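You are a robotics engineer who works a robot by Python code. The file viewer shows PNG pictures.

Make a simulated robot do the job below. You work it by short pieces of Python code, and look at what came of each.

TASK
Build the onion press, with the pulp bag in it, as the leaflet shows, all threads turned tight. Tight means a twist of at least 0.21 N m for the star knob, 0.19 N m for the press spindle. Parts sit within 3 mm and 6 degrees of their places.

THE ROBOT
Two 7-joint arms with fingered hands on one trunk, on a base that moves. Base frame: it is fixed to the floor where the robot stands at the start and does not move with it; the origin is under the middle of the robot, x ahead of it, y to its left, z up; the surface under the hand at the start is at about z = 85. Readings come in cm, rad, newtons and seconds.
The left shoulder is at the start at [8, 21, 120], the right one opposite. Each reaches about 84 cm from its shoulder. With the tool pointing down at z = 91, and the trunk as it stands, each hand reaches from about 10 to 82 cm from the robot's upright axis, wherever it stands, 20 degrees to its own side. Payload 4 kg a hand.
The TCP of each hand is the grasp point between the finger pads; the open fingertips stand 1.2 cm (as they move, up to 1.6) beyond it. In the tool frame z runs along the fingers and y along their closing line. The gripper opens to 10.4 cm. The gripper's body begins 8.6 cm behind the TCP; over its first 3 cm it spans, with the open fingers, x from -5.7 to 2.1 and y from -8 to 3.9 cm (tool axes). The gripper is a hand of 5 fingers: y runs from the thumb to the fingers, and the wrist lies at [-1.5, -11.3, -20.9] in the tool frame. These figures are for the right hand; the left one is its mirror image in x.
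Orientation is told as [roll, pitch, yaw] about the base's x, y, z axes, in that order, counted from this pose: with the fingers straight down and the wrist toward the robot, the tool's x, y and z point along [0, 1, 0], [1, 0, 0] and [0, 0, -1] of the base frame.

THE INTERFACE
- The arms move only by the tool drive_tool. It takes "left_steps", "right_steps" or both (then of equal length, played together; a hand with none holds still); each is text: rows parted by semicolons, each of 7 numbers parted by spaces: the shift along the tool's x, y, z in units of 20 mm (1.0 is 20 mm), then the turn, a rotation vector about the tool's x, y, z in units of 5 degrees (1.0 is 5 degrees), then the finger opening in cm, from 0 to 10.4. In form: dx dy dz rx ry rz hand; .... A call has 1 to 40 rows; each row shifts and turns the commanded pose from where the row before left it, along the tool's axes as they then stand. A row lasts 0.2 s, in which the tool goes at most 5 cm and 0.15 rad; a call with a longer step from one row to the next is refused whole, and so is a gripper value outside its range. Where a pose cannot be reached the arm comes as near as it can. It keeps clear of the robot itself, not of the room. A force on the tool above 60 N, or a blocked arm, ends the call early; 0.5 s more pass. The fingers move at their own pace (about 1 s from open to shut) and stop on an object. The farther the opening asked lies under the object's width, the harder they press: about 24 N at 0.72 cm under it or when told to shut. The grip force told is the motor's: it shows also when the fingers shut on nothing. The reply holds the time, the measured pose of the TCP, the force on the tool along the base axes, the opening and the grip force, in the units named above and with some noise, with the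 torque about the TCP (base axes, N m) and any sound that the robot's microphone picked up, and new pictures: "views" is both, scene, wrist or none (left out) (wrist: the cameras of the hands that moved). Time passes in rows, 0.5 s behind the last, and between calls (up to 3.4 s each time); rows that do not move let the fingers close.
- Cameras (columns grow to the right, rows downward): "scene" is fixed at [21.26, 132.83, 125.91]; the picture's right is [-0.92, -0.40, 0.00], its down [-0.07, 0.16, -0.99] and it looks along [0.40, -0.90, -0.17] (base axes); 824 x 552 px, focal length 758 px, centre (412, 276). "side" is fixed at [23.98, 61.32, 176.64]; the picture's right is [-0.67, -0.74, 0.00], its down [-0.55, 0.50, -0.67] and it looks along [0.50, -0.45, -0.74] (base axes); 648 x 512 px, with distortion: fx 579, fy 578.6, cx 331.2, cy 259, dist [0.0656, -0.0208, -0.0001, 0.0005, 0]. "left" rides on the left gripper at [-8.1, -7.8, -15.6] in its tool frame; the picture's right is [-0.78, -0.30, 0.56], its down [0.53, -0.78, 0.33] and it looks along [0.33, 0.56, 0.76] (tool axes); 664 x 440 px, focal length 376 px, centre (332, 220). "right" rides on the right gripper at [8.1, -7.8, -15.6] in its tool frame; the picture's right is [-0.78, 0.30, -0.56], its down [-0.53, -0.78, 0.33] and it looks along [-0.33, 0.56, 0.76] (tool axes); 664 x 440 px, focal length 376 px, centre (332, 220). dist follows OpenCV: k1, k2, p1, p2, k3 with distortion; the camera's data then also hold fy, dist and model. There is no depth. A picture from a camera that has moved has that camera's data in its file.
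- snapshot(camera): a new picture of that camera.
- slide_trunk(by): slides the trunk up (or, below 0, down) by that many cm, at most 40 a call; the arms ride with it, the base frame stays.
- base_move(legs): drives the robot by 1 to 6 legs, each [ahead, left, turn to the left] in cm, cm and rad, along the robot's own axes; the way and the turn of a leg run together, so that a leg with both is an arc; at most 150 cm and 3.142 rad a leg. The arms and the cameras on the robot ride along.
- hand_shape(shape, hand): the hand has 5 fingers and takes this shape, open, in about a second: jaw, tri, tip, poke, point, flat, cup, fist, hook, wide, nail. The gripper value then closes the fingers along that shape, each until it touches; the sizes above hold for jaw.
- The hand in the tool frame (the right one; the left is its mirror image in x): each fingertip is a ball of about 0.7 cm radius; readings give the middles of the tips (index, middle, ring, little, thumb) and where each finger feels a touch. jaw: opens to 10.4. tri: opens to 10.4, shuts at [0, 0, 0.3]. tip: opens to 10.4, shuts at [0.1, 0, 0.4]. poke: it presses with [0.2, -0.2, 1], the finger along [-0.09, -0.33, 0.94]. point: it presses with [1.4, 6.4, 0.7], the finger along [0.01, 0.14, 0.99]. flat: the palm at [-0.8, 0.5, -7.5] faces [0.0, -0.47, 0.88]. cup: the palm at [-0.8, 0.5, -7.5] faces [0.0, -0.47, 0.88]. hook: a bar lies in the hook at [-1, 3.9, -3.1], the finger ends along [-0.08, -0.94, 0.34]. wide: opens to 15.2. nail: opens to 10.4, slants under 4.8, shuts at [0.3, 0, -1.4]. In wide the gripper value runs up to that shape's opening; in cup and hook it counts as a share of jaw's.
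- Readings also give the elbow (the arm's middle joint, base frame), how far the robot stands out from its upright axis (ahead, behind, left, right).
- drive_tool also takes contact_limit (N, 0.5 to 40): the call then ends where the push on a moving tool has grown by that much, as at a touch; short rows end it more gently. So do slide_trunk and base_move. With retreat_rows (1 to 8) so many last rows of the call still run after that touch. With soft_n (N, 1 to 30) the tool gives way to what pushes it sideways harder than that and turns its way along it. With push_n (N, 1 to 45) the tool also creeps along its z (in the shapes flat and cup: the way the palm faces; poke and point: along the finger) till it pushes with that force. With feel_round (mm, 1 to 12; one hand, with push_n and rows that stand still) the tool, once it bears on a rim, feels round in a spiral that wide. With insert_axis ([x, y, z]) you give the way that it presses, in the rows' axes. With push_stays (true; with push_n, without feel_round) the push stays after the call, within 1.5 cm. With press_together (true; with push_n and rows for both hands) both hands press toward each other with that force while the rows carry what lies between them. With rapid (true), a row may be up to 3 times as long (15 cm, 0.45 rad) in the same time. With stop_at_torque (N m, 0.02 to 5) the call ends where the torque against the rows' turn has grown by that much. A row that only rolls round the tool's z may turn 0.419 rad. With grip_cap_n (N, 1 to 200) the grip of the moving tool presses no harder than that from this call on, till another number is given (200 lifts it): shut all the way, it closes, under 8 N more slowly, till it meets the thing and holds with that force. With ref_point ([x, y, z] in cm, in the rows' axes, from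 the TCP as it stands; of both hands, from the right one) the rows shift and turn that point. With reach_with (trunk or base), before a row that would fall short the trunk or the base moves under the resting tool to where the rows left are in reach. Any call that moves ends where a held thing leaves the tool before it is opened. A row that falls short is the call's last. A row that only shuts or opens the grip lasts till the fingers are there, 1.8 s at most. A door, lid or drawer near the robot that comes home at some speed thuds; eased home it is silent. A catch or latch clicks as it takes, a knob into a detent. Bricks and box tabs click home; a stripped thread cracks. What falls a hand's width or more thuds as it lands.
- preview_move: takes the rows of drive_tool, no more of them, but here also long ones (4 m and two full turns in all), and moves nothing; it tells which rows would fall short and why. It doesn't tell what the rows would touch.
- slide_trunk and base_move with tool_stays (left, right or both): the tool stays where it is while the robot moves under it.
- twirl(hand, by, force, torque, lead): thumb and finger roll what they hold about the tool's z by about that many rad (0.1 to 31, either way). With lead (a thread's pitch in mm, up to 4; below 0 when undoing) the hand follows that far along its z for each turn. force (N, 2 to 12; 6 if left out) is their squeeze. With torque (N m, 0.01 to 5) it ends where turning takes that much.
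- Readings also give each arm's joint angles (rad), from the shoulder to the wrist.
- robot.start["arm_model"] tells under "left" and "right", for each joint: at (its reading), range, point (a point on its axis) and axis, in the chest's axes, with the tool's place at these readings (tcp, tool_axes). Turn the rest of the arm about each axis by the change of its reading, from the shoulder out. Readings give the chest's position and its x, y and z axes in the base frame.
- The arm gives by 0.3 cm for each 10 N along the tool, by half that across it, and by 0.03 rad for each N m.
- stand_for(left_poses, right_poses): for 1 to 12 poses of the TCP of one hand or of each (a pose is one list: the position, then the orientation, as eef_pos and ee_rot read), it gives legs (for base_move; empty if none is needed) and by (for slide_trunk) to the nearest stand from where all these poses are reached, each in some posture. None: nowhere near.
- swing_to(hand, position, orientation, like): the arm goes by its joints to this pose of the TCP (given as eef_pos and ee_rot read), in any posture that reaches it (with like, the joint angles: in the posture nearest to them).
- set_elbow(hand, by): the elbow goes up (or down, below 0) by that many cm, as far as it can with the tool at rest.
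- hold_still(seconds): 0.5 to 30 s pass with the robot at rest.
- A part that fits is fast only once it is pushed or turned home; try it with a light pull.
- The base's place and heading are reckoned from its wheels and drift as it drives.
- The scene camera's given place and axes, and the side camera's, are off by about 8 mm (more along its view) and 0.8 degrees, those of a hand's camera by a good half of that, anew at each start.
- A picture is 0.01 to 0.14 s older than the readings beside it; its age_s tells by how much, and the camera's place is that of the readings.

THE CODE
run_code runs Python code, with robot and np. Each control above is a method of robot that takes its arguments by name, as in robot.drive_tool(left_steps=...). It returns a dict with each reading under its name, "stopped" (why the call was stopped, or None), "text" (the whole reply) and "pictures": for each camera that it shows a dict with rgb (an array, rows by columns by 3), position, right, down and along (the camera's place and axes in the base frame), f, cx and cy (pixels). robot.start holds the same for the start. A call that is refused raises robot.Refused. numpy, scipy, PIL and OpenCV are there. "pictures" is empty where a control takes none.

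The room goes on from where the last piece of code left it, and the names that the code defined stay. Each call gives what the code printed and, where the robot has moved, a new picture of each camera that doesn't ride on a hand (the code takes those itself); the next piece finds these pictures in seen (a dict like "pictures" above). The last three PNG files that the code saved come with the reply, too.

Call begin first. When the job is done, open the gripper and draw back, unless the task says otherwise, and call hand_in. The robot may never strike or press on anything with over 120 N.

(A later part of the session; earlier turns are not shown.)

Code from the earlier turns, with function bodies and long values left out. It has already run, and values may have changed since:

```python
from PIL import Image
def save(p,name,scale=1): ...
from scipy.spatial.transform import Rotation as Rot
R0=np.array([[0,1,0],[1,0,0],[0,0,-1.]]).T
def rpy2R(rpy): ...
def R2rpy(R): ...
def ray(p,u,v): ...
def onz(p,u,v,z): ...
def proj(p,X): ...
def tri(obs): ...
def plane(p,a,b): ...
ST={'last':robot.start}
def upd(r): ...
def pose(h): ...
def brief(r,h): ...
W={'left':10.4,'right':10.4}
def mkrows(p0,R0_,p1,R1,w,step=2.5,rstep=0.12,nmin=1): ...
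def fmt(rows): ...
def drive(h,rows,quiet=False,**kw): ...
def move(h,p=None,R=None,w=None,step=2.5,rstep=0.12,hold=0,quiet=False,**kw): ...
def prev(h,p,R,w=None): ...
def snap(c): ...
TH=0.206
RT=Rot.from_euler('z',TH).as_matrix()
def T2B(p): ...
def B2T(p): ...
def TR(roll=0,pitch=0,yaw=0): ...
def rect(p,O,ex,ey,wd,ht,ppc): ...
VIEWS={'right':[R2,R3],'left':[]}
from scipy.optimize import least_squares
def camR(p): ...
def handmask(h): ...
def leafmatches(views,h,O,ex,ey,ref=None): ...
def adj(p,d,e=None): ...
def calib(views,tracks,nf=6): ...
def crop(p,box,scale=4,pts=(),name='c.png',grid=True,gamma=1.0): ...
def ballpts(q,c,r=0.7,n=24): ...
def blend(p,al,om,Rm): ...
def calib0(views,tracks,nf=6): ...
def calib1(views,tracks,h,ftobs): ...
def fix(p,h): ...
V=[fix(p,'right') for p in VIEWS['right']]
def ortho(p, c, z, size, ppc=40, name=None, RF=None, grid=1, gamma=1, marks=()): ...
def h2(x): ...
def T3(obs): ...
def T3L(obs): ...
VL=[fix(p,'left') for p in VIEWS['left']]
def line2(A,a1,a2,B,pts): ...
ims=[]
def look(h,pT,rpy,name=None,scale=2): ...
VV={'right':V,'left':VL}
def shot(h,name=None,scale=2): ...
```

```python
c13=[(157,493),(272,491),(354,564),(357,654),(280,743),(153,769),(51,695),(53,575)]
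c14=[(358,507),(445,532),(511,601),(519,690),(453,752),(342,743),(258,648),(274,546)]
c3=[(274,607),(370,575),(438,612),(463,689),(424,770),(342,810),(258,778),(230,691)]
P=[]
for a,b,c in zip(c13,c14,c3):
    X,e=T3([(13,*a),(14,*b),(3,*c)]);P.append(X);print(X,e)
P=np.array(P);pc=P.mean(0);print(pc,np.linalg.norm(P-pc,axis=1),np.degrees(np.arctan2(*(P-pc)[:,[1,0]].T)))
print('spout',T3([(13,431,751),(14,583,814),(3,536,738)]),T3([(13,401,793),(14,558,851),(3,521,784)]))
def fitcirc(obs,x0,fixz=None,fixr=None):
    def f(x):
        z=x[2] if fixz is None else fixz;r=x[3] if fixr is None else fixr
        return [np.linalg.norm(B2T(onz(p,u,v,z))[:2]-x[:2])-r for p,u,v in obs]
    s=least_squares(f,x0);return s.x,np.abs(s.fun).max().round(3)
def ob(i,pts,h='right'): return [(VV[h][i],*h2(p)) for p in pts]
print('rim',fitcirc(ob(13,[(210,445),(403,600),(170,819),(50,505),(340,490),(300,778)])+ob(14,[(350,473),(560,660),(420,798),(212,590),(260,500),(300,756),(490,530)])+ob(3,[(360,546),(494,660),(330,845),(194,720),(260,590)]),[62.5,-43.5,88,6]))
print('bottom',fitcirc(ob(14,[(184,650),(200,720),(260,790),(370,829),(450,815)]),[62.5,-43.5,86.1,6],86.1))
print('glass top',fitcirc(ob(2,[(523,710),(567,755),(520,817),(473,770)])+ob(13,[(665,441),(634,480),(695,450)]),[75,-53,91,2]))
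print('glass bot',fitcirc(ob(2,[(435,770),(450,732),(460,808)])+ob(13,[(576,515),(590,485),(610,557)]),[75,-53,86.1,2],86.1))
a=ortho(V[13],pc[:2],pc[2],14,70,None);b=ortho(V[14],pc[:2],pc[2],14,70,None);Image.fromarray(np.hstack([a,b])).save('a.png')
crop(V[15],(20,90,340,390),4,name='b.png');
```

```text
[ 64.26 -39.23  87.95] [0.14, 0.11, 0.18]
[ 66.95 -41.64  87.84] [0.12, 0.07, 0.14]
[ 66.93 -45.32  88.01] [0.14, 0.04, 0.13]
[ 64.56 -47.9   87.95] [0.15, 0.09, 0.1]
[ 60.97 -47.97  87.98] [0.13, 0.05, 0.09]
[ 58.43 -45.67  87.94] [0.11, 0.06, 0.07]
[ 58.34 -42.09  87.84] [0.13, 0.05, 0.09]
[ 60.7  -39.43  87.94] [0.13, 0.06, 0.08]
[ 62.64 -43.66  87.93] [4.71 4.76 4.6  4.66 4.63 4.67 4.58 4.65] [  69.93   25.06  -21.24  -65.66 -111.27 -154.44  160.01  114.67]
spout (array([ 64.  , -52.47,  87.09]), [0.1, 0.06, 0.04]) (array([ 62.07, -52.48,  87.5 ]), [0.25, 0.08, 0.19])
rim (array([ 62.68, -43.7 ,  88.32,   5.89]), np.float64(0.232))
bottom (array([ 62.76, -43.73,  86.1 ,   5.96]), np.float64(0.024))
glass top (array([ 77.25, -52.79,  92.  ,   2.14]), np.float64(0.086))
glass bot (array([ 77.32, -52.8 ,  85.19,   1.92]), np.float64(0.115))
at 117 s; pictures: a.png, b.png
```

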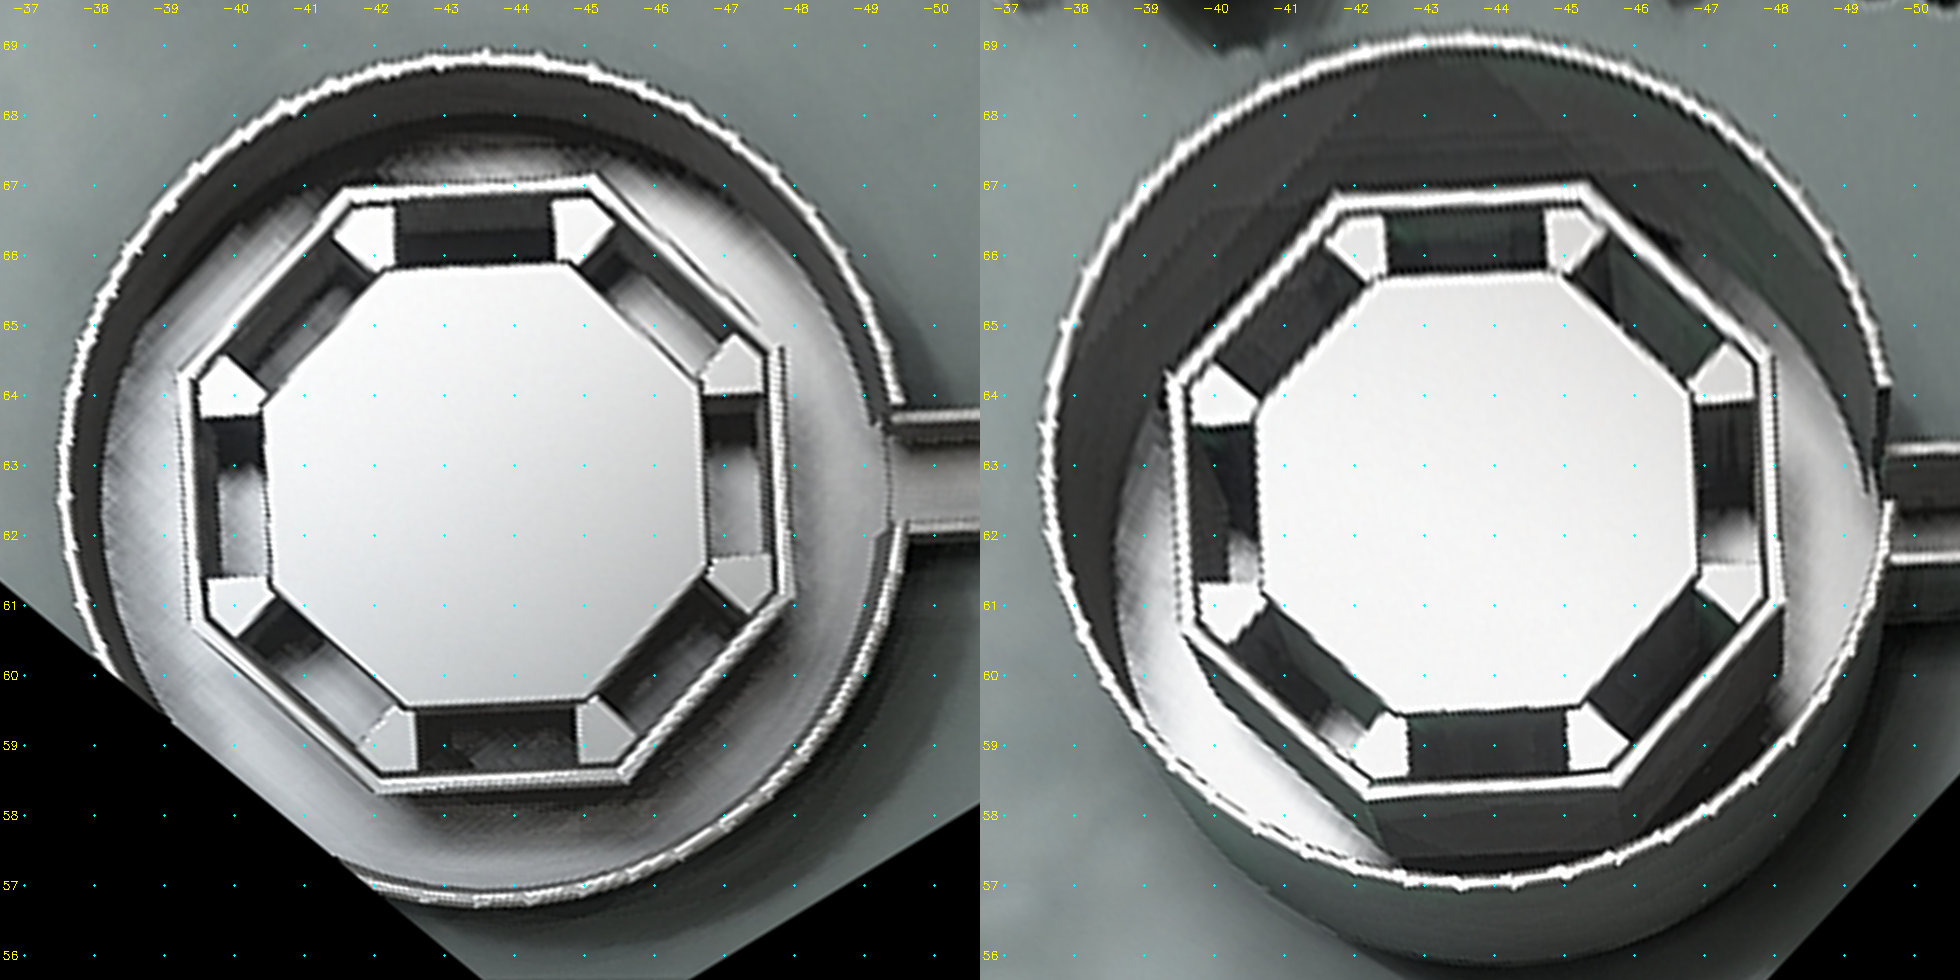

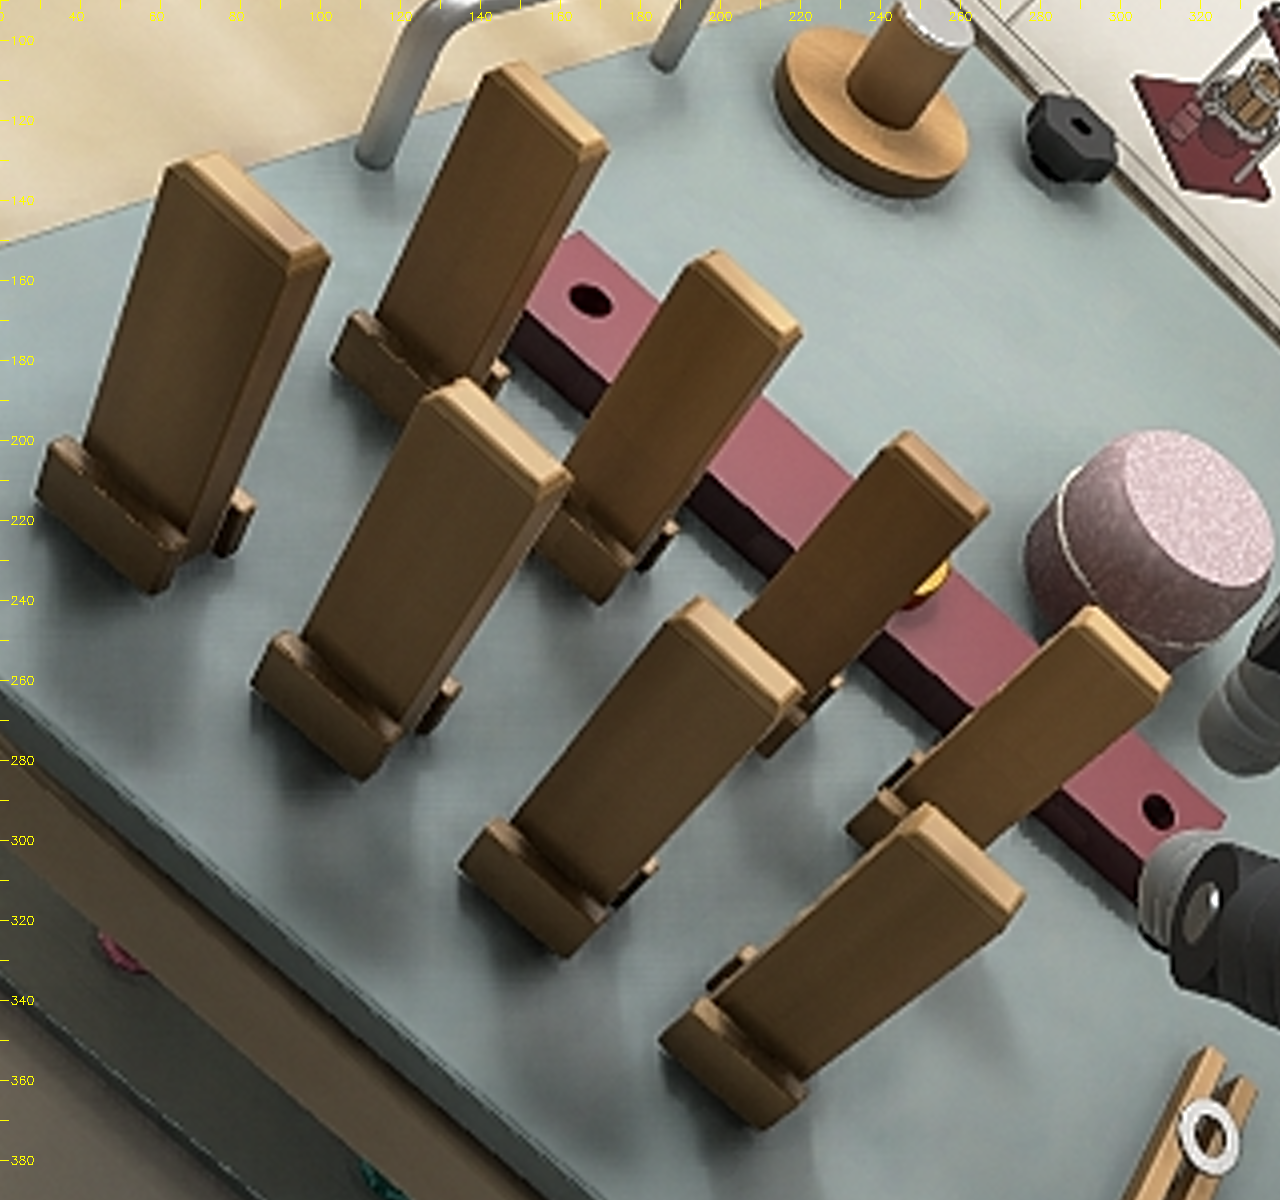

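```python
s15=dict(f1=(82.5,142),b1=(157,116),f2=(145,197.5),b2=(207,163),f3=(205,252),b3=(255,208),f4=(261,304),b4=(300.5,252))
s5=dict(f1=(95,720),b1=(222,549),f2=(250,783),b2=(350,612),b3=(463,668),b4=(563,717))
s4=dict(b2=(52,462),b3=(205,537),b4=(336,602),f3=(70,720),f4=(226,776))
for k in s15:
    o=[(V[15],*s15[k])]+([(V[5],*h2(s5[k]))] if k in s5 else [])+([(V[4],*h2(s4[k]))] if k in s4 else [])
    X,e=tri(o);print(k,B2T(X),e)
AM=robot.start['arm_model']
def fk(h,q):
    m=AM[h];R=np.eye(3);t=np.zeros(3);pts=[];axs=[]
    for i in range(7):
        ax=R@np.array(m['axis'][i]);ax/=np.linalg.norm(ax);pt=R@np.array(m['point'][i])+t;pts.append(pt);axs.append(ax)
        Q=Rot.from_rotvec(ax*(q[i]-m['at'][i])).as_matrix();R=Q@R;t=Q@(t-pt)+pt
    return R@np.array(m['tcp'])+t,R@np.array(m['tool_axes']).T,np.array(pts),np.array(axs)
def ik(h,p,R,q0,it=60):
    q=np.array(q0,float);rg=np.array(AM[h]['range']);lo,hi=rg[:,0]+0.03,rg[:,1]-0.03;mid=(lo+hi)/2
    for k in range(it):
        t,Q,pts,axs=fk(h,q);e=np.r_[(p-t)/20,Rot.from_matrix(R@Q.T).as_rotvec()]
        J=np.vstack([np.cross(axs,t-pts).T/20,axs.T]);Jp=J.T@np.linalg.inv(J@J.T+0.003*np.eye(6))
        g=-((q-mid)/((hi-lo)/2))**5*0.1*(k<it-10)
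        dq=Jp@e+(np.eye(7)-Jp@J)@g;q=np.clip(q+dq*min(1,0.4/max(1e-9,np.abs(dq).max())),lo,hi)
    t,Q,pts,axs=fk(h,q);return q,np.linalg.norm(p-t)+20*np.linalg.norm(Rot.from_matrix(R@Q.T).as_rotvec()),min((q-rg[:,0]).min(),(rg[:,1]-q).min()),pts
r=ST['last'];C=np.array(r['chest axes']).T;t,Q,pts,_=fk('right',r['right_joint angles']);print(C@t+r['chest position'],r['right_eef_pos'],r['right_joint angles'],r['chest position'])
PY=0.273;PC=np.array([93.73,33.13,0])
def Rz(a): return Rot.from_euler('z',a).as_matrix()
def lean(yaw,l): return Rz(yaw)@R0@Rot.from_euler('y',l).as_matrix()   # l>0: tool z tips toward +x, so the hand leans to the little-finger side
poses={'stL':(PC+Rz(PY)@[0,3.55,101],lean(PY-np.pi/2,0.7)),'stR':(PC+Rz(PY)@[0,-3.55,101],lean(PY-np.pi/2,0.7)),
'stB':(PC+Rz(PY)@[3.55,0,101],lean(PY,0)),'stBL':(PC+Rz(PY)@[2.5,2.5,101],lean(PY+.785,0)),'stBR':(PC+Rz(PY)@[2.5,-2.5,101],lean(PY-.785,-0.3)),'stFL':(PC+Rz(PY)@[-2.5,2.5,101],lean(PY-.785,0)),
'spin':(PC+[0,0,118],lean(PY,0)),'knobL':([91.35,41.64,110],lean(PY,0)),
'pkf4':([58.5,-24.5,93],lean(0,0.7)),'pkf1':([58.5,-9,93],lean(0,0)),'pkf3':([58.5,-19,103],lean(0,0)),'hoop':([85.8,-33.8,87.5],lean(-.785,0)),'glass':([77.3,-52.8,91],lean(-.5,0)),'pan':([62.7,-43.7,87.5],lean(0.4,0))}
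def evalstand(a,b,hd,zc,h='right',poses=poses):
    out=[]
    for n,(p,R) in poses.items():
        pc_=Rz(-hd)@(np.array(p,float)-[a,b,zc]);Rc=Rz(-hd)@R;best=None
        for q0 in ([-0.8,1.4,0.5,1.6,-0.9,-1.5,-0.3],[0.3,1.4,0.9,1.2,-1.2,-1.2,0]):
            q,e,m,pts=ik(h,pc_,Rc,q0,40)
            if best is None or e+(-m)*.1<best[1]-best[2]*.1: best=(q,e,m,pts)
        out.append('%s %s'%(n,'X%.0f'%best[1] if best[1]>0.3 else '%.2f/%.0f'%(best[2],np.linalg.norm(best[3][5]-best[3][1]))))
    print((a,b,hd,zc),' | '.join(out))
for st in [(25,30,0,122),(25,30,0.4,122),(24,20,0.4,122),(24,20,0.7,122),(24,10,0.5,122)]: evalstand(*st)
```

```text
f1 [ 58.76 -10.08  94.29] [0.06, 0.06]
b1 [ 64.64 -10.13  94.54] [0.04, 0.04]
f2 [ 58.72 -14.85  94.49] [0.06, 0.06]
b2 [ 64.72 -14.87  94.48] [0.05, 0.1, 0.07]
f3 [ 58.7  -19.66  94.63] [0.02, 0.02]
b3 [ 64.76 -19.58  94.49] [0.07, 0.14, 0.11]
f4 [ 58.81 -24.28  94.47] [0.01, 0.01]
b4 [ 64.8  -24.24  94.41] [0.08, 0.15, 0.09]
[ 62.   -13.68 100.06] [62.23, -13.48, 99.95] [-0.578, 1.415, 1.934, 2.183, -0.363, -1.766, -1.967] [15.02, 3.2, 125.87]
(25, 30, 0, 122) stL 0.62/56 | stR 0.80/53 | stB 0.39/58 | stBL X11 | stBR X34 | stFL 0.56/56 | spin 0.49/57 | knobL 0.52/57 | pkf4 0.03/52 | pkf1 0.08/26 | pkf3 0.21/33 | hoop 0.32/58 | glass X40 | pan X29
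(25, 30, 0.4, 122) stL 0.74/47 | stR 0.84/44 | stB 0.73/49 | stBL 0.46/52 | stBR 0.53/56 | stFL 0.62/47 | spin 0.45/49 | knobL 0.58/48 | pkf4 X0 | pkf1 0.10/26 | pkf3 0.21/35 | hoop 0.57/56 | glass X34 | pan X28
(24, 20, 0.4, 122) stL 0.63/54 | stR 0.73/51 | stB 0.74/54 | stBL 0.54/56 | stBR X15 | stFL 0.58/54 | spin 0.53/53 | knobL 0.67/54 | pkf4 0.07/46 | pkf1 X1 | pkf3 0.21/25 | hoop 1.01/50 | glass 0.05/60 | pan 0.29/56
(24, 20, 0.7, 122) stL 0.67/48 | stR 0.78/44 | stB 0.74/48 | stBL 0.48/51 | stBR 0.48/56 | stFL 0.59/48 | spin 0.47/48 | knobL 0.60/48 | pkf4 0.03/50 | pkf1 0.06/21 | pkf3 0.21/30 | hoop 0.85/51 | glass X12 | pan X15
(24, 10, 0.5, 122) stL X1 | stR 0.60/56 | stB 0.45/57 | stBL 0.24/59 | stBR X36 | stFL 0.24/59 | spin 0.49/57 | knobL 0.27/59 | pkf4 0.12/38 | pkf1 X4 | pkf3 0.13/17 | hoop 0.95/44 | glass 0.79/52 | pan 0.10/48
at 117 s; pictures: none, as the robot has not moved
```

```python
print('wall',[B2T(onz(V[13],*h2(uv),85.2)) for uv in [(922,300),(680,735),(620,850)]],[B2T(onz(V[2],*h2(uv),85.2)) for uv in [(772,355),(665,710),(622,850)]])
print('handle',T3([(13,582,728),(14,711,843),(3,646,686)]),T3([(2,603,765),(13,733,545)]))
def swing(h,pT,R,like=None):
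    kw={} if like is None else {'like':list(map(float,like))}
    r=upd(robot.swing_to(hand=h,position=list(map(float,T2B(pT))),orientation=list(map(float,R2rpy(RT@R))),**kw));brief(r,h);print(r[h+'_joint angles'],'elbow',B2T(r[h+'_elbow']));return r
move('right',T2B([62,-38,106]),TR(0,-0.1,0),quiet=True)
r=upd(robot.set_elbow(hand='right',by=-10));print(r['right_joint angles'],B2T(r['right_elbow']))
look('right',[74,-51,104],[0,0,-0.25])
r=upd(robot.hand_shape(shape='tri',hand='right'));W['right']=10.4
move('right',w=6.5,hold=4)
q=shot('right','a.png');print(ST['last']['right_joint angles'])
```

```text
wall [array([114.72, -63.04,  85.2 ]), array([ 72.01, -62.25,  85.2 ]), array([ 66.25, -62.31,  85.2 ])] [array([113.51, -62.85,  85.2 ]), array([ 84.2, -62.8,  85.2]), array([ 76.55, -62.73,  85.2 ])]
handle (array([ 68.74, -57.46,  86.14]), [0.08, 0.06, 0.02]) (array([ 79.02, -57.63,  89.67]), [0.1, 0.1])
[-0.288, 1.26, 1.326, 1.908, -0.578, -1.791, -1.335] [ 49.74 -11.35 115.8 ]
16 err 0.12 [ 0. -0.  0.] elbow [ 52.   -22.19 118.73]
right pos [ 82.84 -34.78 103.9 ] rot [0.003, -0.004, -0.041] F [0.5, -0.1, -1.7] T [-0.02, 0.03, 0.03] w 6.59 g 0.2 stop None
   > right joints allow a turn about the tool's z of: [1.92, -1.047]
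[0.096, 1.356, 1.25, 1.126, -0.717, -1.356, -0.918]
at 126 s; pictures: scene, side, a.png
```

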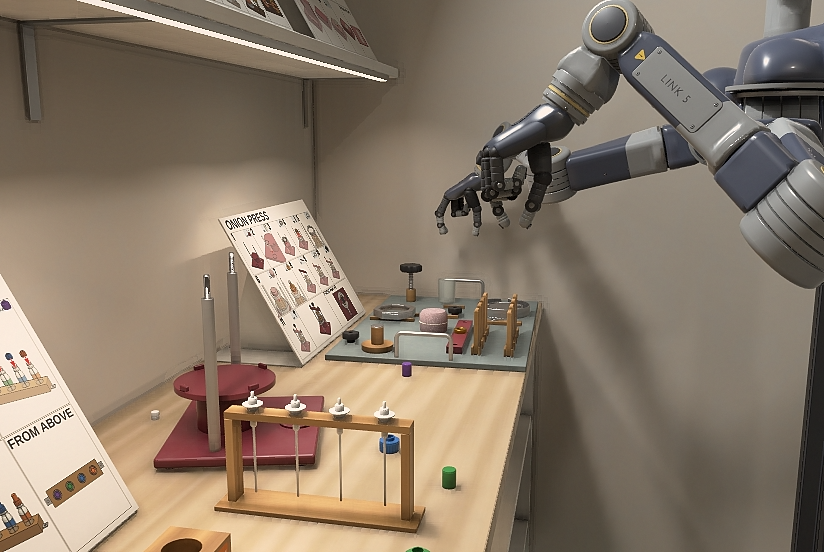

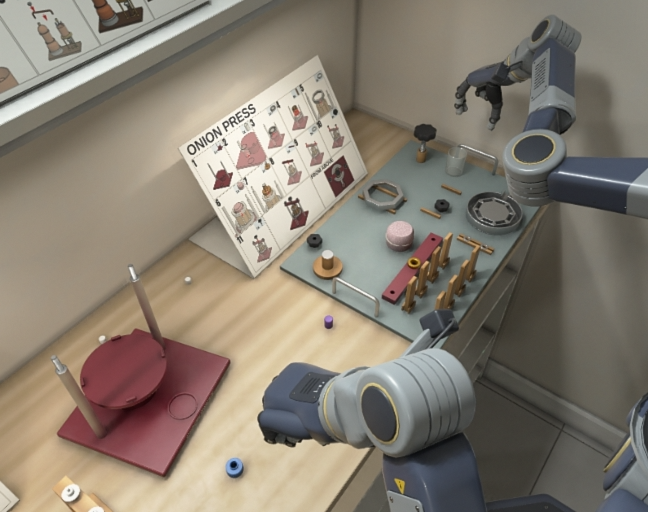

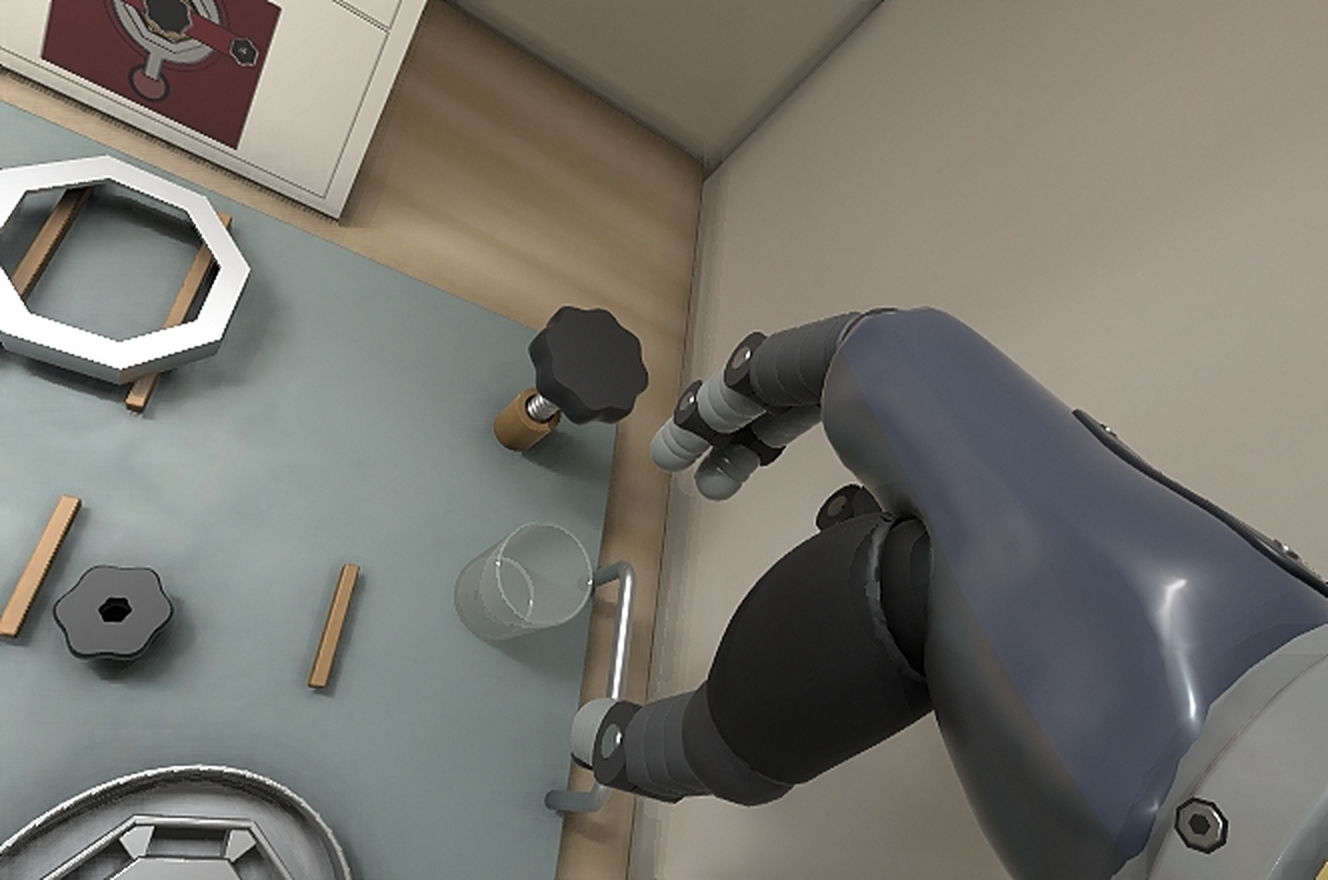

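```python
i=q['i'];print(i)
top=ob(i,[(543,523),(592,575),(548,627),(497,570),(580,540),(510,612)])
print(fitcirc(top+ob(2,[(523,710),(567,755),(520,817),(473,770)])+ob(13,[(665,441),(634,480),(695,450)]),[77,-53,92,2]))
print(fitcirc(top,[77,-53,92,2],92.0))
print(fitcirc(ob(i,[(455,595),(466,567),(470,630),(495,640)]),[77,-53,86.1,2],86.1))
def mv(pT,R=None,h='right',**kw): return move(h,None if pT is None else T2B(pT),None if R is None else RT@R,**kw)
def here(h='right'):
    p,R=pose(h);return B2T(p),RT.T@R
def pv(pT,R,h='right'): return prev(h,T2B(pT),RT@R)
pv([77.3,-52.8,90.8],lean(-0.65,0))
mv([77.3,-52.8,97],lean(-0.65,0),w=6.0,hold=1)
q=shot('right','a.png')
ortho(q,(77.3,-52.8),92,10,80,'b.png');
```

```text
17
(array([ 77.13, -52.75,  92.08,   2.16]), np.float64(0.168))
(array([ 77.05, -52.8 ,  92.  ,   2.18]), np.float64(0.066))
(array([ 77.23, -53.  ,  86.31,   2.02]), np.float64(0.003))
every row is in reach
right fingertips at the last pose, as now bent (base frame): [[90.5, -36.8, 90.5], [89.7, -38.4, 90.5], [84.8, -37.8, 96.4], [84.3, -38.8, 97.1], [82.9, -34.1, 90.6]]
right pos [ 86.43 -35.88  96.89] rot [0.0, 0.003, -0.438] F [-0.5, 1.2, 0.3] T [-0.01, -0.01, 0.02] w 5.99 g 0.1 stop None
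   > right joints allow a turn about the tool's z of: [1.047, -1.047]
at 128 s; pictures: scene, side, a.png, b.png
```

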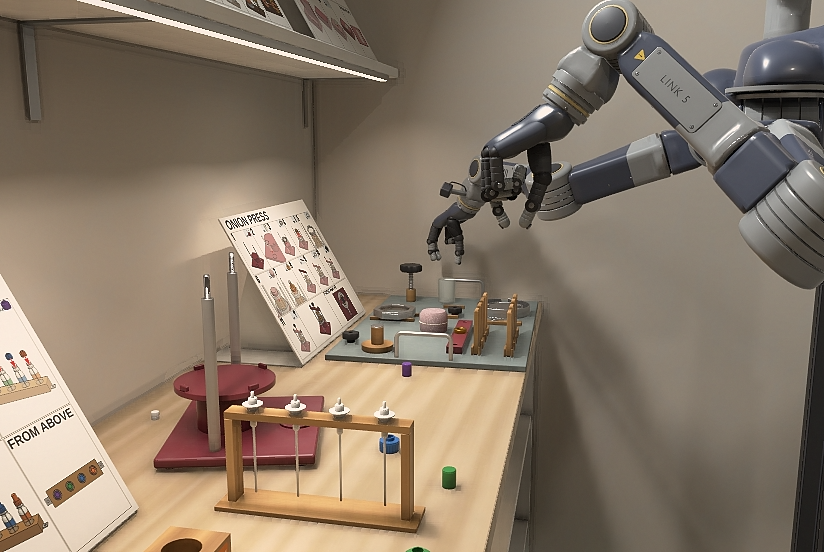

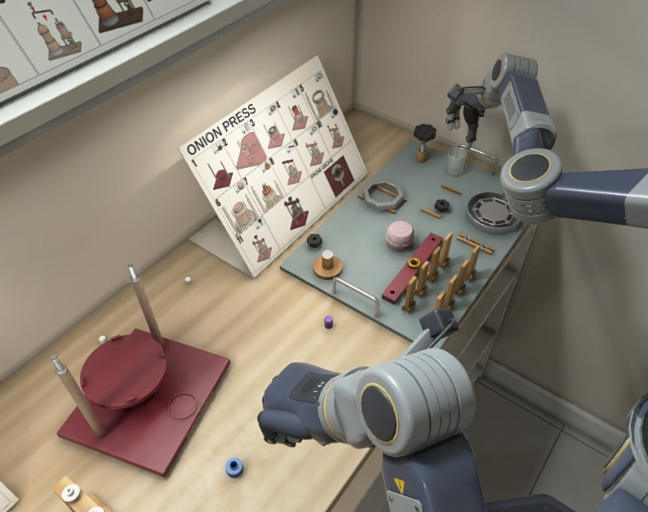

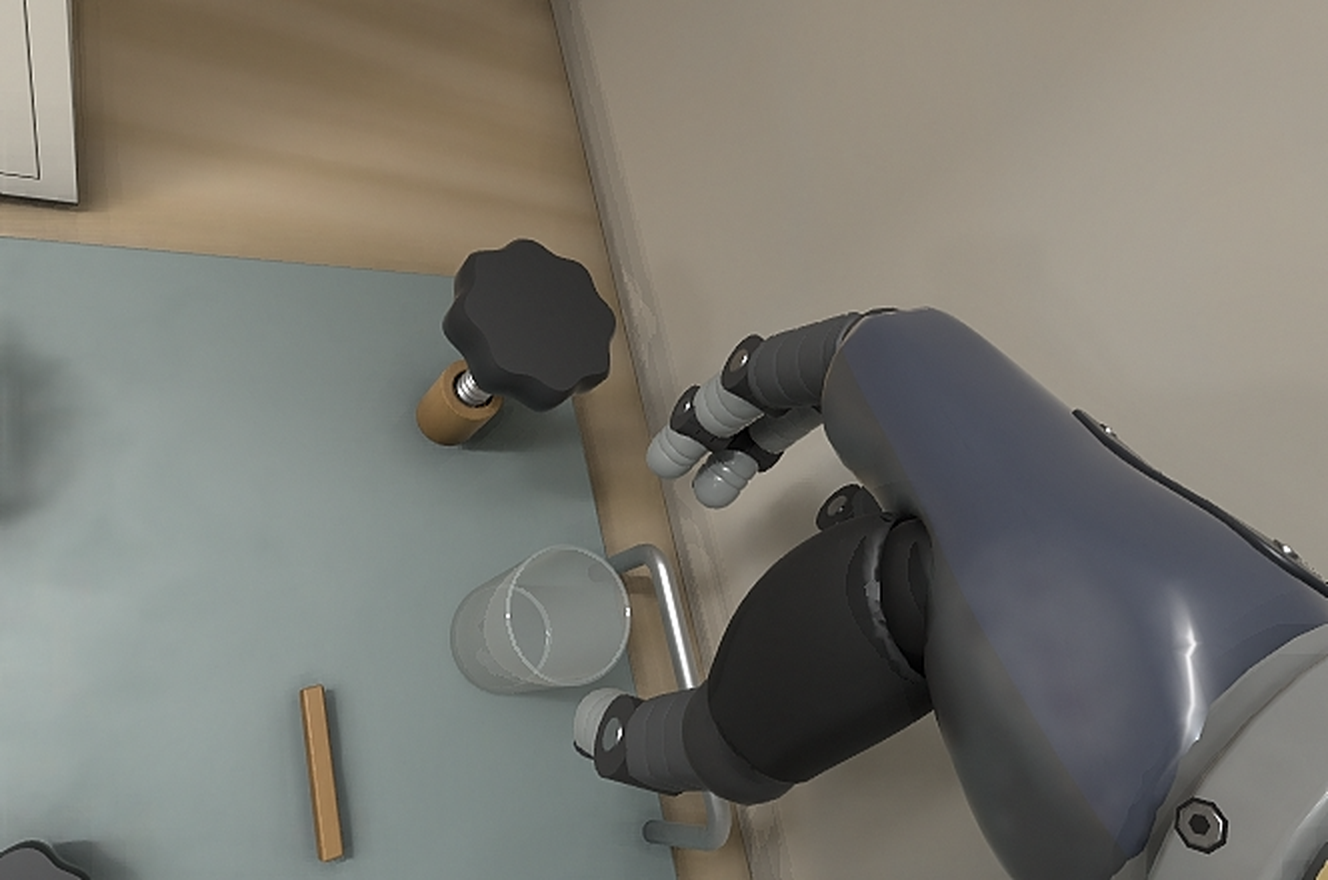

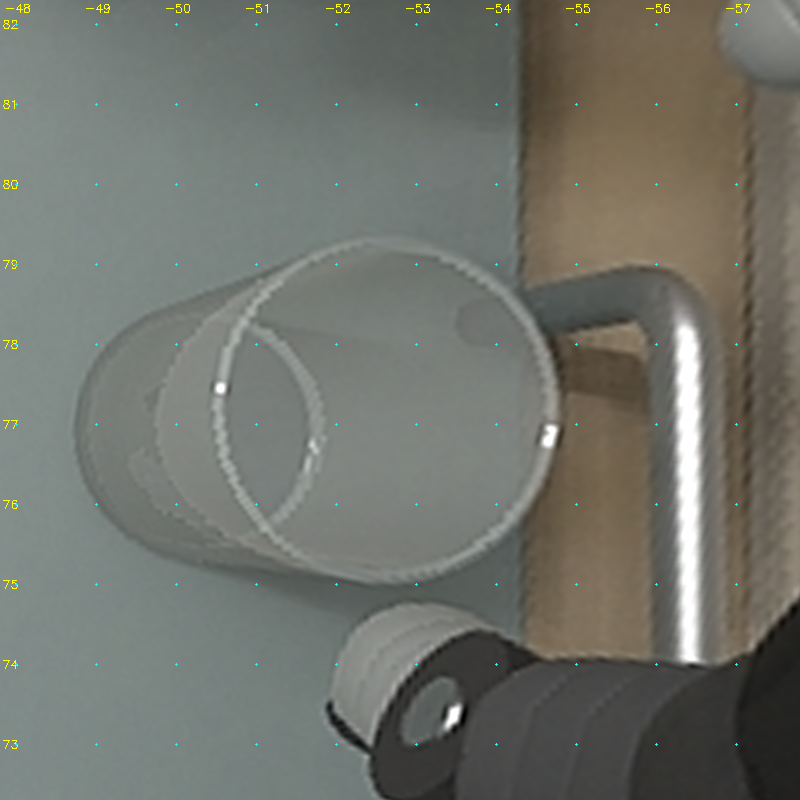

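```python
mv([77.17,-52.68,94],lean(-0.65,0),quiet=True)
mv([77.17,-52.68,91.1],lean(-0.65,0),step=0.5,contact_limit=4,hold=1)
def grip(w,cap,h='right',n=3,**kw): return drive(h,[[0,0,0,0,0,0,w]]*n,grip_cap_n=cap,**kw)
r=grip(0,8);print(r['text'])
q=shot('right','a.png')
```

```text
right pos [ 86.4  -35.82  90.98] rot [0.002, -0.002, -0.443] F [-0.6, 0.7, -0.2] T [-0.01, -0.01, 0.04] w 6.04 g 0.0 stop None
   > right joints allow a turn about the tool's z of: [1.047, -1.047]
right pos [ 86.41 -35.85  91.02] rot [0.004, -0.002, -0.445] F [-0.2, -0.1, -0.4] T [0.0, -0.01, -0.01] w 3.55 g 7.7 stop None
   > right_touch: [[0.72, 1.94, 0.32], [-0.81, 1.88, 0.44], -, -, [-0.11, -2.21, 0.25]]
   > right joints allow a turn about the tool's z of: [1.047, -1.047]
time_s: 132.6
left_eef_pos: [47.37, 42.65, 116.06]
left_ee_rot: [-0.007, 0.007, 0.204]
left_contact_force: [0.8, 0.1, -0.3]
left_mean force: [-0.11, -0.02, -0.01]
left_torque: [0.01, -0.03, -0.01]
left_width: 0.99
left_grip_force: 0.0
left_shape: tip
left_fingertips: [[-0.08, 1.22, 0.43], [0.89, -0.34, -4.68], [2.53, -0.7, -5.43], [3.59, -0.9, -6.15], [0.0, -1.3, 0.32]]
left_joint angles: [1.401, 1.363, -0.885, 2.091, 1.353, -1.723, 0.511]
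left_elbow: [16.08, 54.2, 118.3]
right_eef_pos: [86.41, -35.85, 91.02]
right_ee_rot: [0.004, -0.002, -0.445]
right_contact_force: [-0.2, -0.1, -0.4]
right_mean force: [-0.11, -0.09, 0.08]
right_torque: [0.0, -0.01, -0.01]
right_width: 3.55
right_grip_force: 7.7
right_shape: tri
right_fingertips: [[0.94, 2.39, 0.43], [-0.87, 2.39, 0.45], [-2.34, -0.78, -6.36], [-3.54, -0.72, -6.86], [0.04, -2.68, 0.3]]
right_touch: [[0.72, 1.94, 0.32], [-0.81, 1.88, 0.44], -, -, [-0.11, -2.21, 0.25]]
right_joint angles: [0.108, 1.155, 1.274, 0.859, -0.853, -0.892, -0.353]
right_elbow: [53.91, -11.51, 113.12]
right joints allow a turn about the tool's z of: [1.047, -1.047]
trunk travel left (down, up): [-63.1, 20.9]
robot x, y, heading: [15.26, 2.88, 0.197]
stands out: [67.4, 27.0, 57.1, 58.9]
chest position: [14.96, 3.15, 125.47]
chest axes: [[0.9795, 0.2013, -0.0026], [-0.2013, 0.9795, -0.0003], [0.0024, 0.0008, 1.0]]
at 133 s; pictures: scene, side, a.png
```

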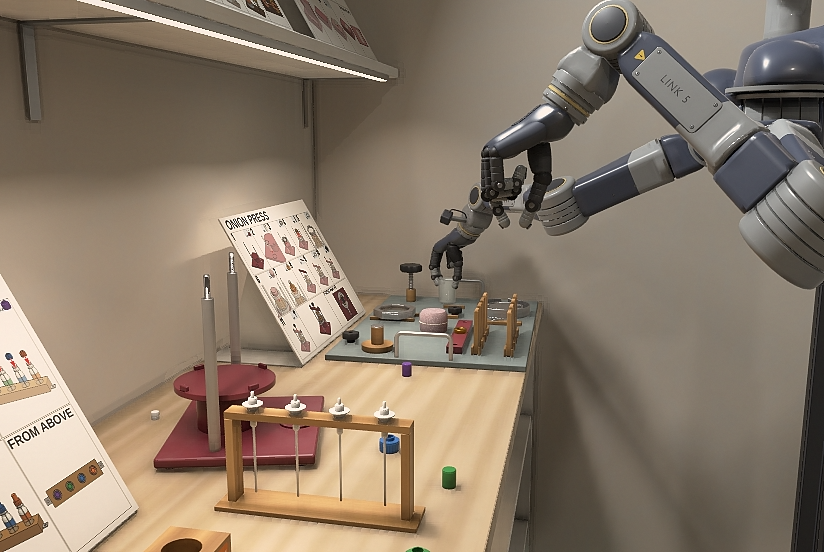

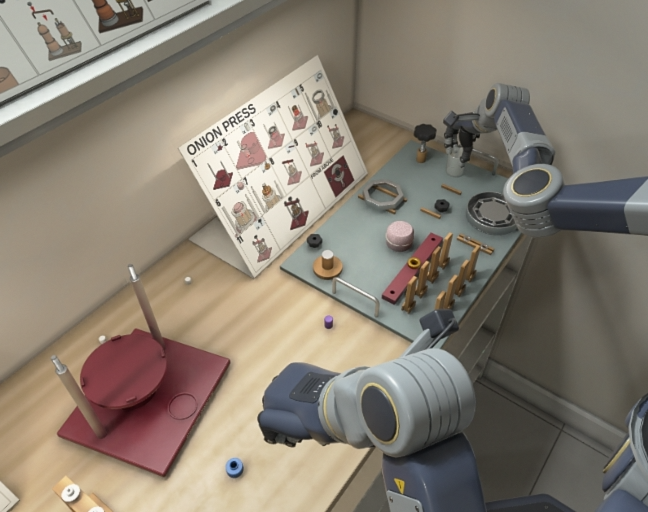

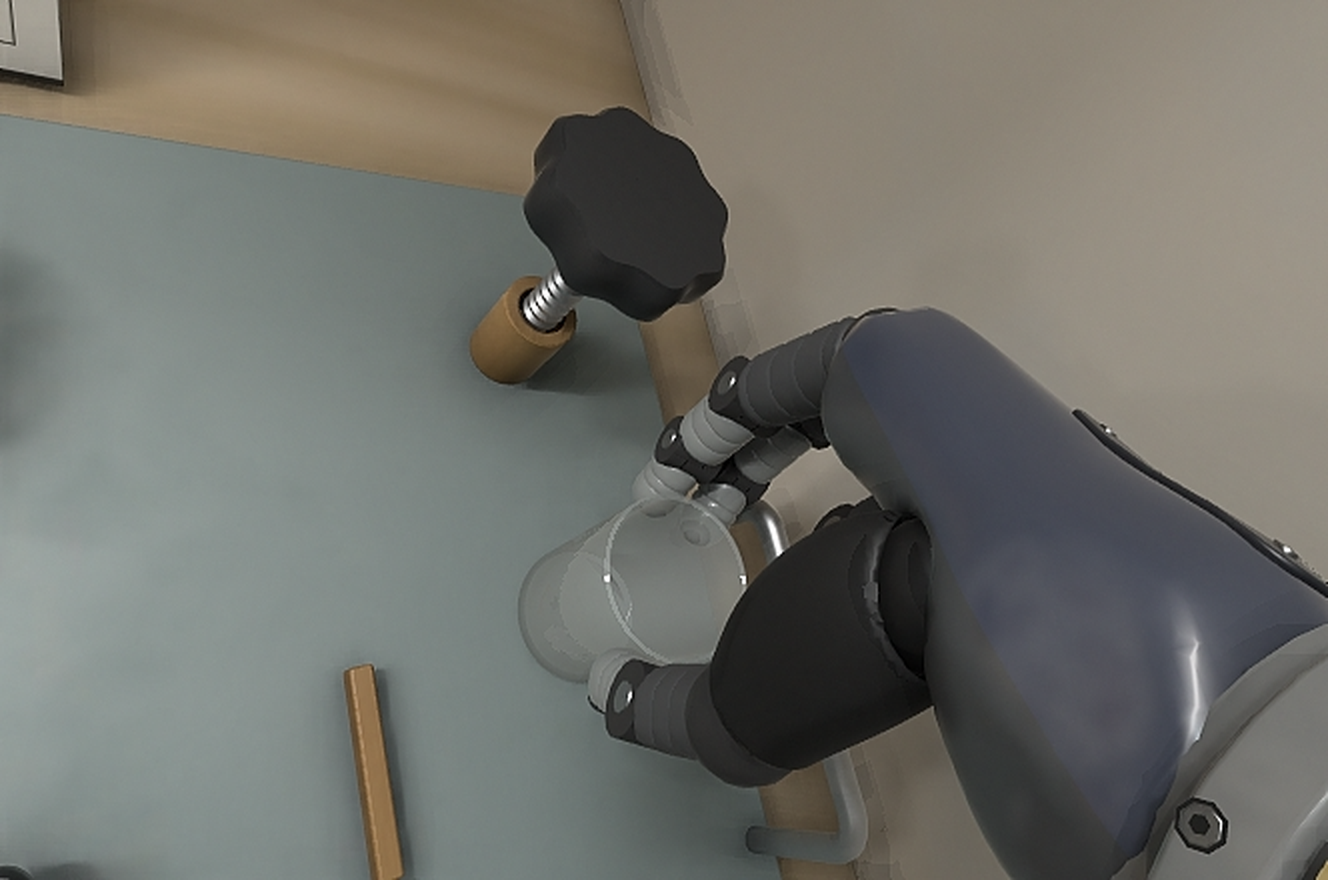

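```python
p,R=here()
mv(p+[0,0,3],step=0.6,quiet=True);q=shot('right')
mv(p+[0,0,14],quiet=True)
mv([68,-35,108],lean(0,0))
q=shot('right','a.png',1.5)
look('left',[48,36,116],[0,0.0,0.7],'b.png',1.5)
look('left',[48,28,118],[0,0.0,-0.2])
```

```text
right pos [ 73.56 -20.45 108.  ] rot [-0.004, -0.003, 0.208] F [-0.3, -0.1, 0.2] T [0.02, -0.01, 0.04] w 3.6 g 7.7 stop None
   > right_touch: [[0.75, 1.81, 0.45], [-0.75, 1.88, 0.27], -, -, [-0.05, -2.2, 0.27]]
   > right joints allow a turn about the tool's z of: [2.793, -2.094]
17 err 0.11 [-0.   -0.01  0.  ] elbow [ 19.37  50.76 125.95]
18 err 0.22 [ 0.  0. -0.] elbow [ 22.03  50.68 121.17]
at 144 s; pictures: scene, side, a.png, b.png
```

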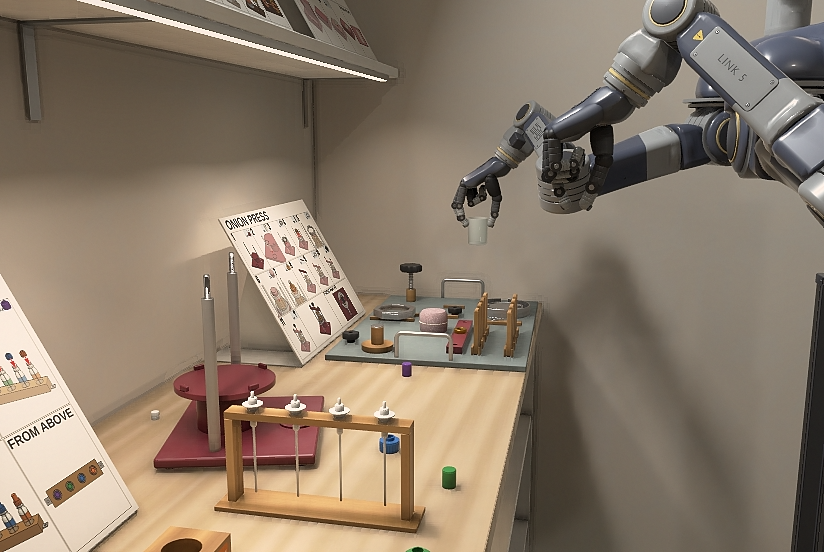

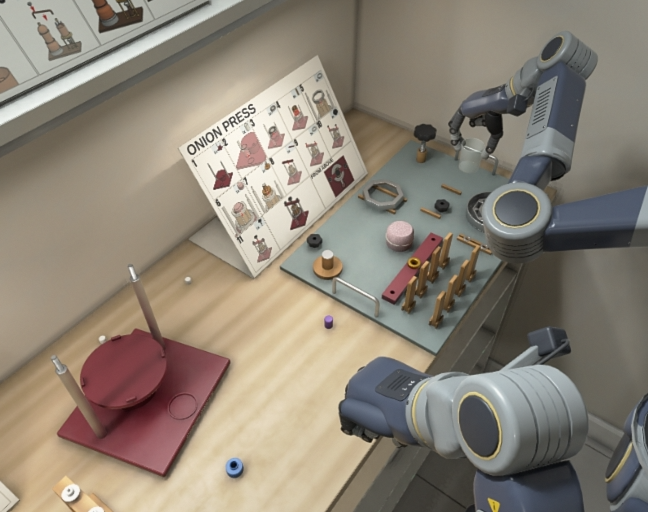

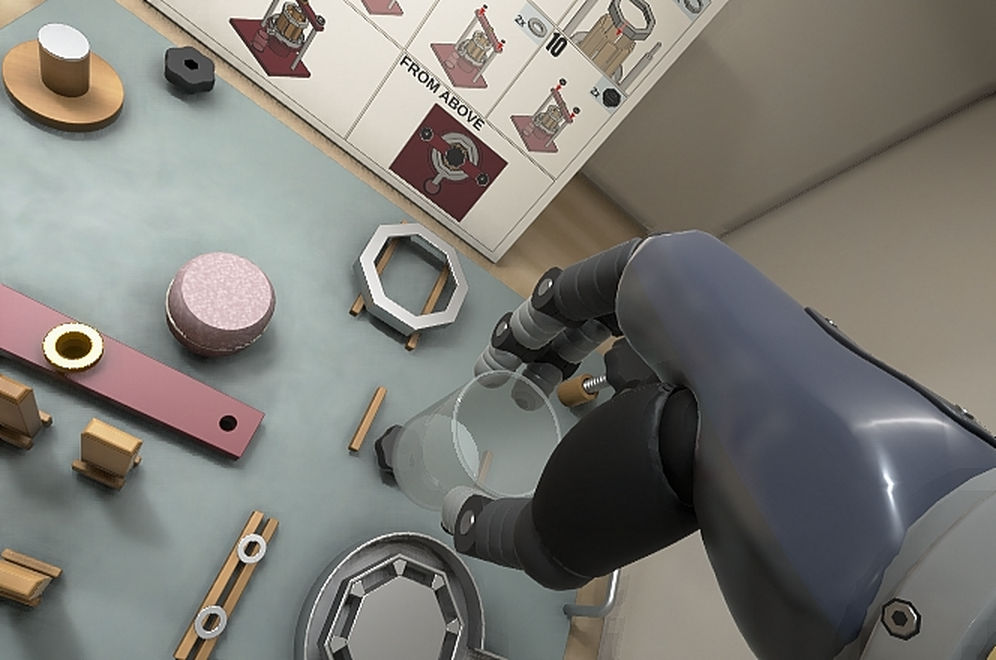

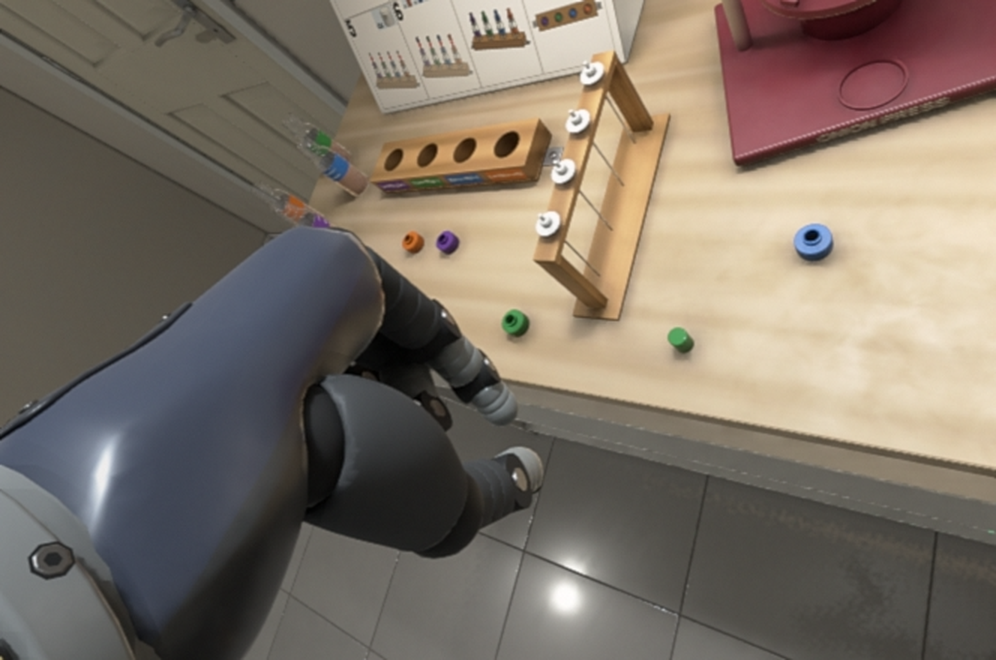

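```python
def basepose():
    x,y,hd=ST['last']['robot x, y, heading'];p=B2T([x,y,0]);return np.array([p[0],p[1],hd-TH])
def goto(a,b,hd,turn_first=False):
    p=basepose();d=np.array([a-p[0],b-p[1],0])
    if turn_first:
        e=Rz(-hd)@d;legs=[[0,0,hd-p[2]],[e[0],e[1],0]]
    else:
        e=Rz(-p[2])@d;legs=[[e[0],e[1],0],[0,0,hd-p[2]]]
    legs=[[float(x) for x in l] for l in legs if np.hypot(l[0],l[1])>0.2 or abs(l[2])>0.005]
    r=upd(robot.base_move(legs=legs));print('base',basepose(),r['stopped'],[ln for ln in r['text'].split('\n') if not ln.startswith(('left','right','time','trunk','chest'))]);return r
mv([58,-32,112],lean(0,0),quiet=True)
goto(18,30,0.4)
goto(24.5,30,0.4)
print(here(),here('left'),ST['last']['chest position'])
```

```text
base [17.33 30.71  0.41] None ['robot x, y, heading: [10.68, 33.61, 0.613]', 'stands out: [49.3, 27.0, 57.5, 38.2]']
base [24.61 29.69  0.39] None ['robot x, y, heading: [18.02, 34.1, 0.6]', 'stands out: [49.3, 27.0, 57.5, 38.2]']
(array([ 76.73,  16.83, 112.06]), array([[-0.39,  0.92, -0.  ],
       [ 0.92,  0.39, -0.  ],
       [-0.  , -0.  , -1.  ]])) (array([ 43.85,  68.37, 118.05]), array([[-0.2 ,  0.98,  0.  ],
       [ 0.98,  0.2 ,  0.  ],
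       [ 0.  ,  0.  , -1.  ]])) [17.96, 34.27, 125.61]
at 152 s; pictures: scene, side
```

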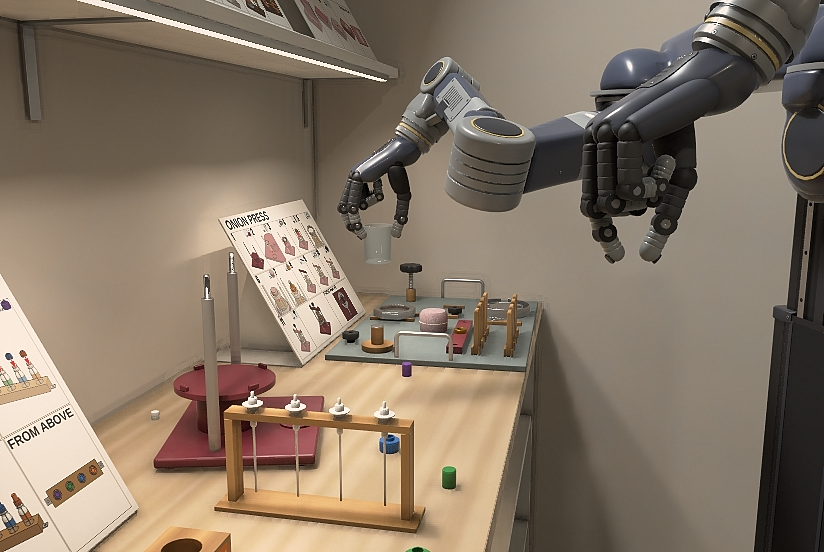

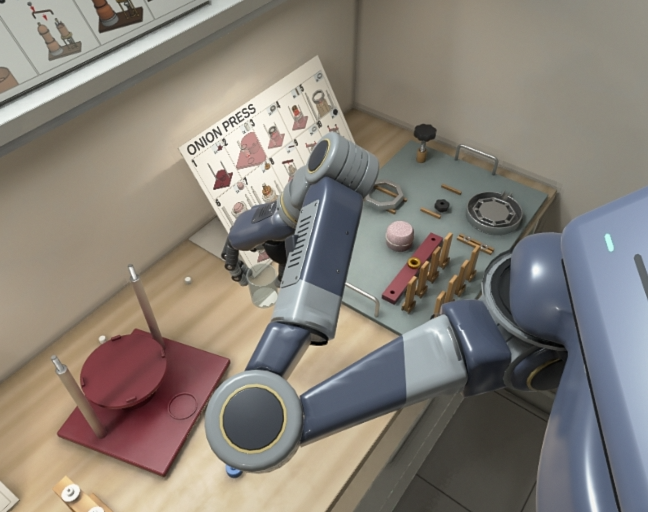

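```python
print(ST['last']['right_joint angles'],B2T(ST['last']['right_elbow']))
look('right',[82,19,110],[0,0,0.5],'a.png')
look('right',[78,25,106],[0,-0.1,0.2],'b.png')
look('right',[84,19,104],[0,0,1.0],'c.png')
print(ST['last']['right_joint angles'])
```

```text
[-0.482, 1.504, 1.211, 2.046, -1.005, -1.854, -1.36] [ 57.67  37.4  122.97]
22 err 0.16 [0.   0.01 0.  ] elbow [ 58.26  37.43 124.07]
23 err 0.17 [-0. -0.  0.] elbow [ 45.14  42.3  119.28]
24 err 0.22 [ 0.   -0.01 -0.  ] elbow [ 62.18  32.97 121.18]
[-0.265, 1.41, 1.449, 1.597, -0.768, -1.88, -1.77]
at 159 s; pictures: scene, side, a.png, b.png, c.png
```

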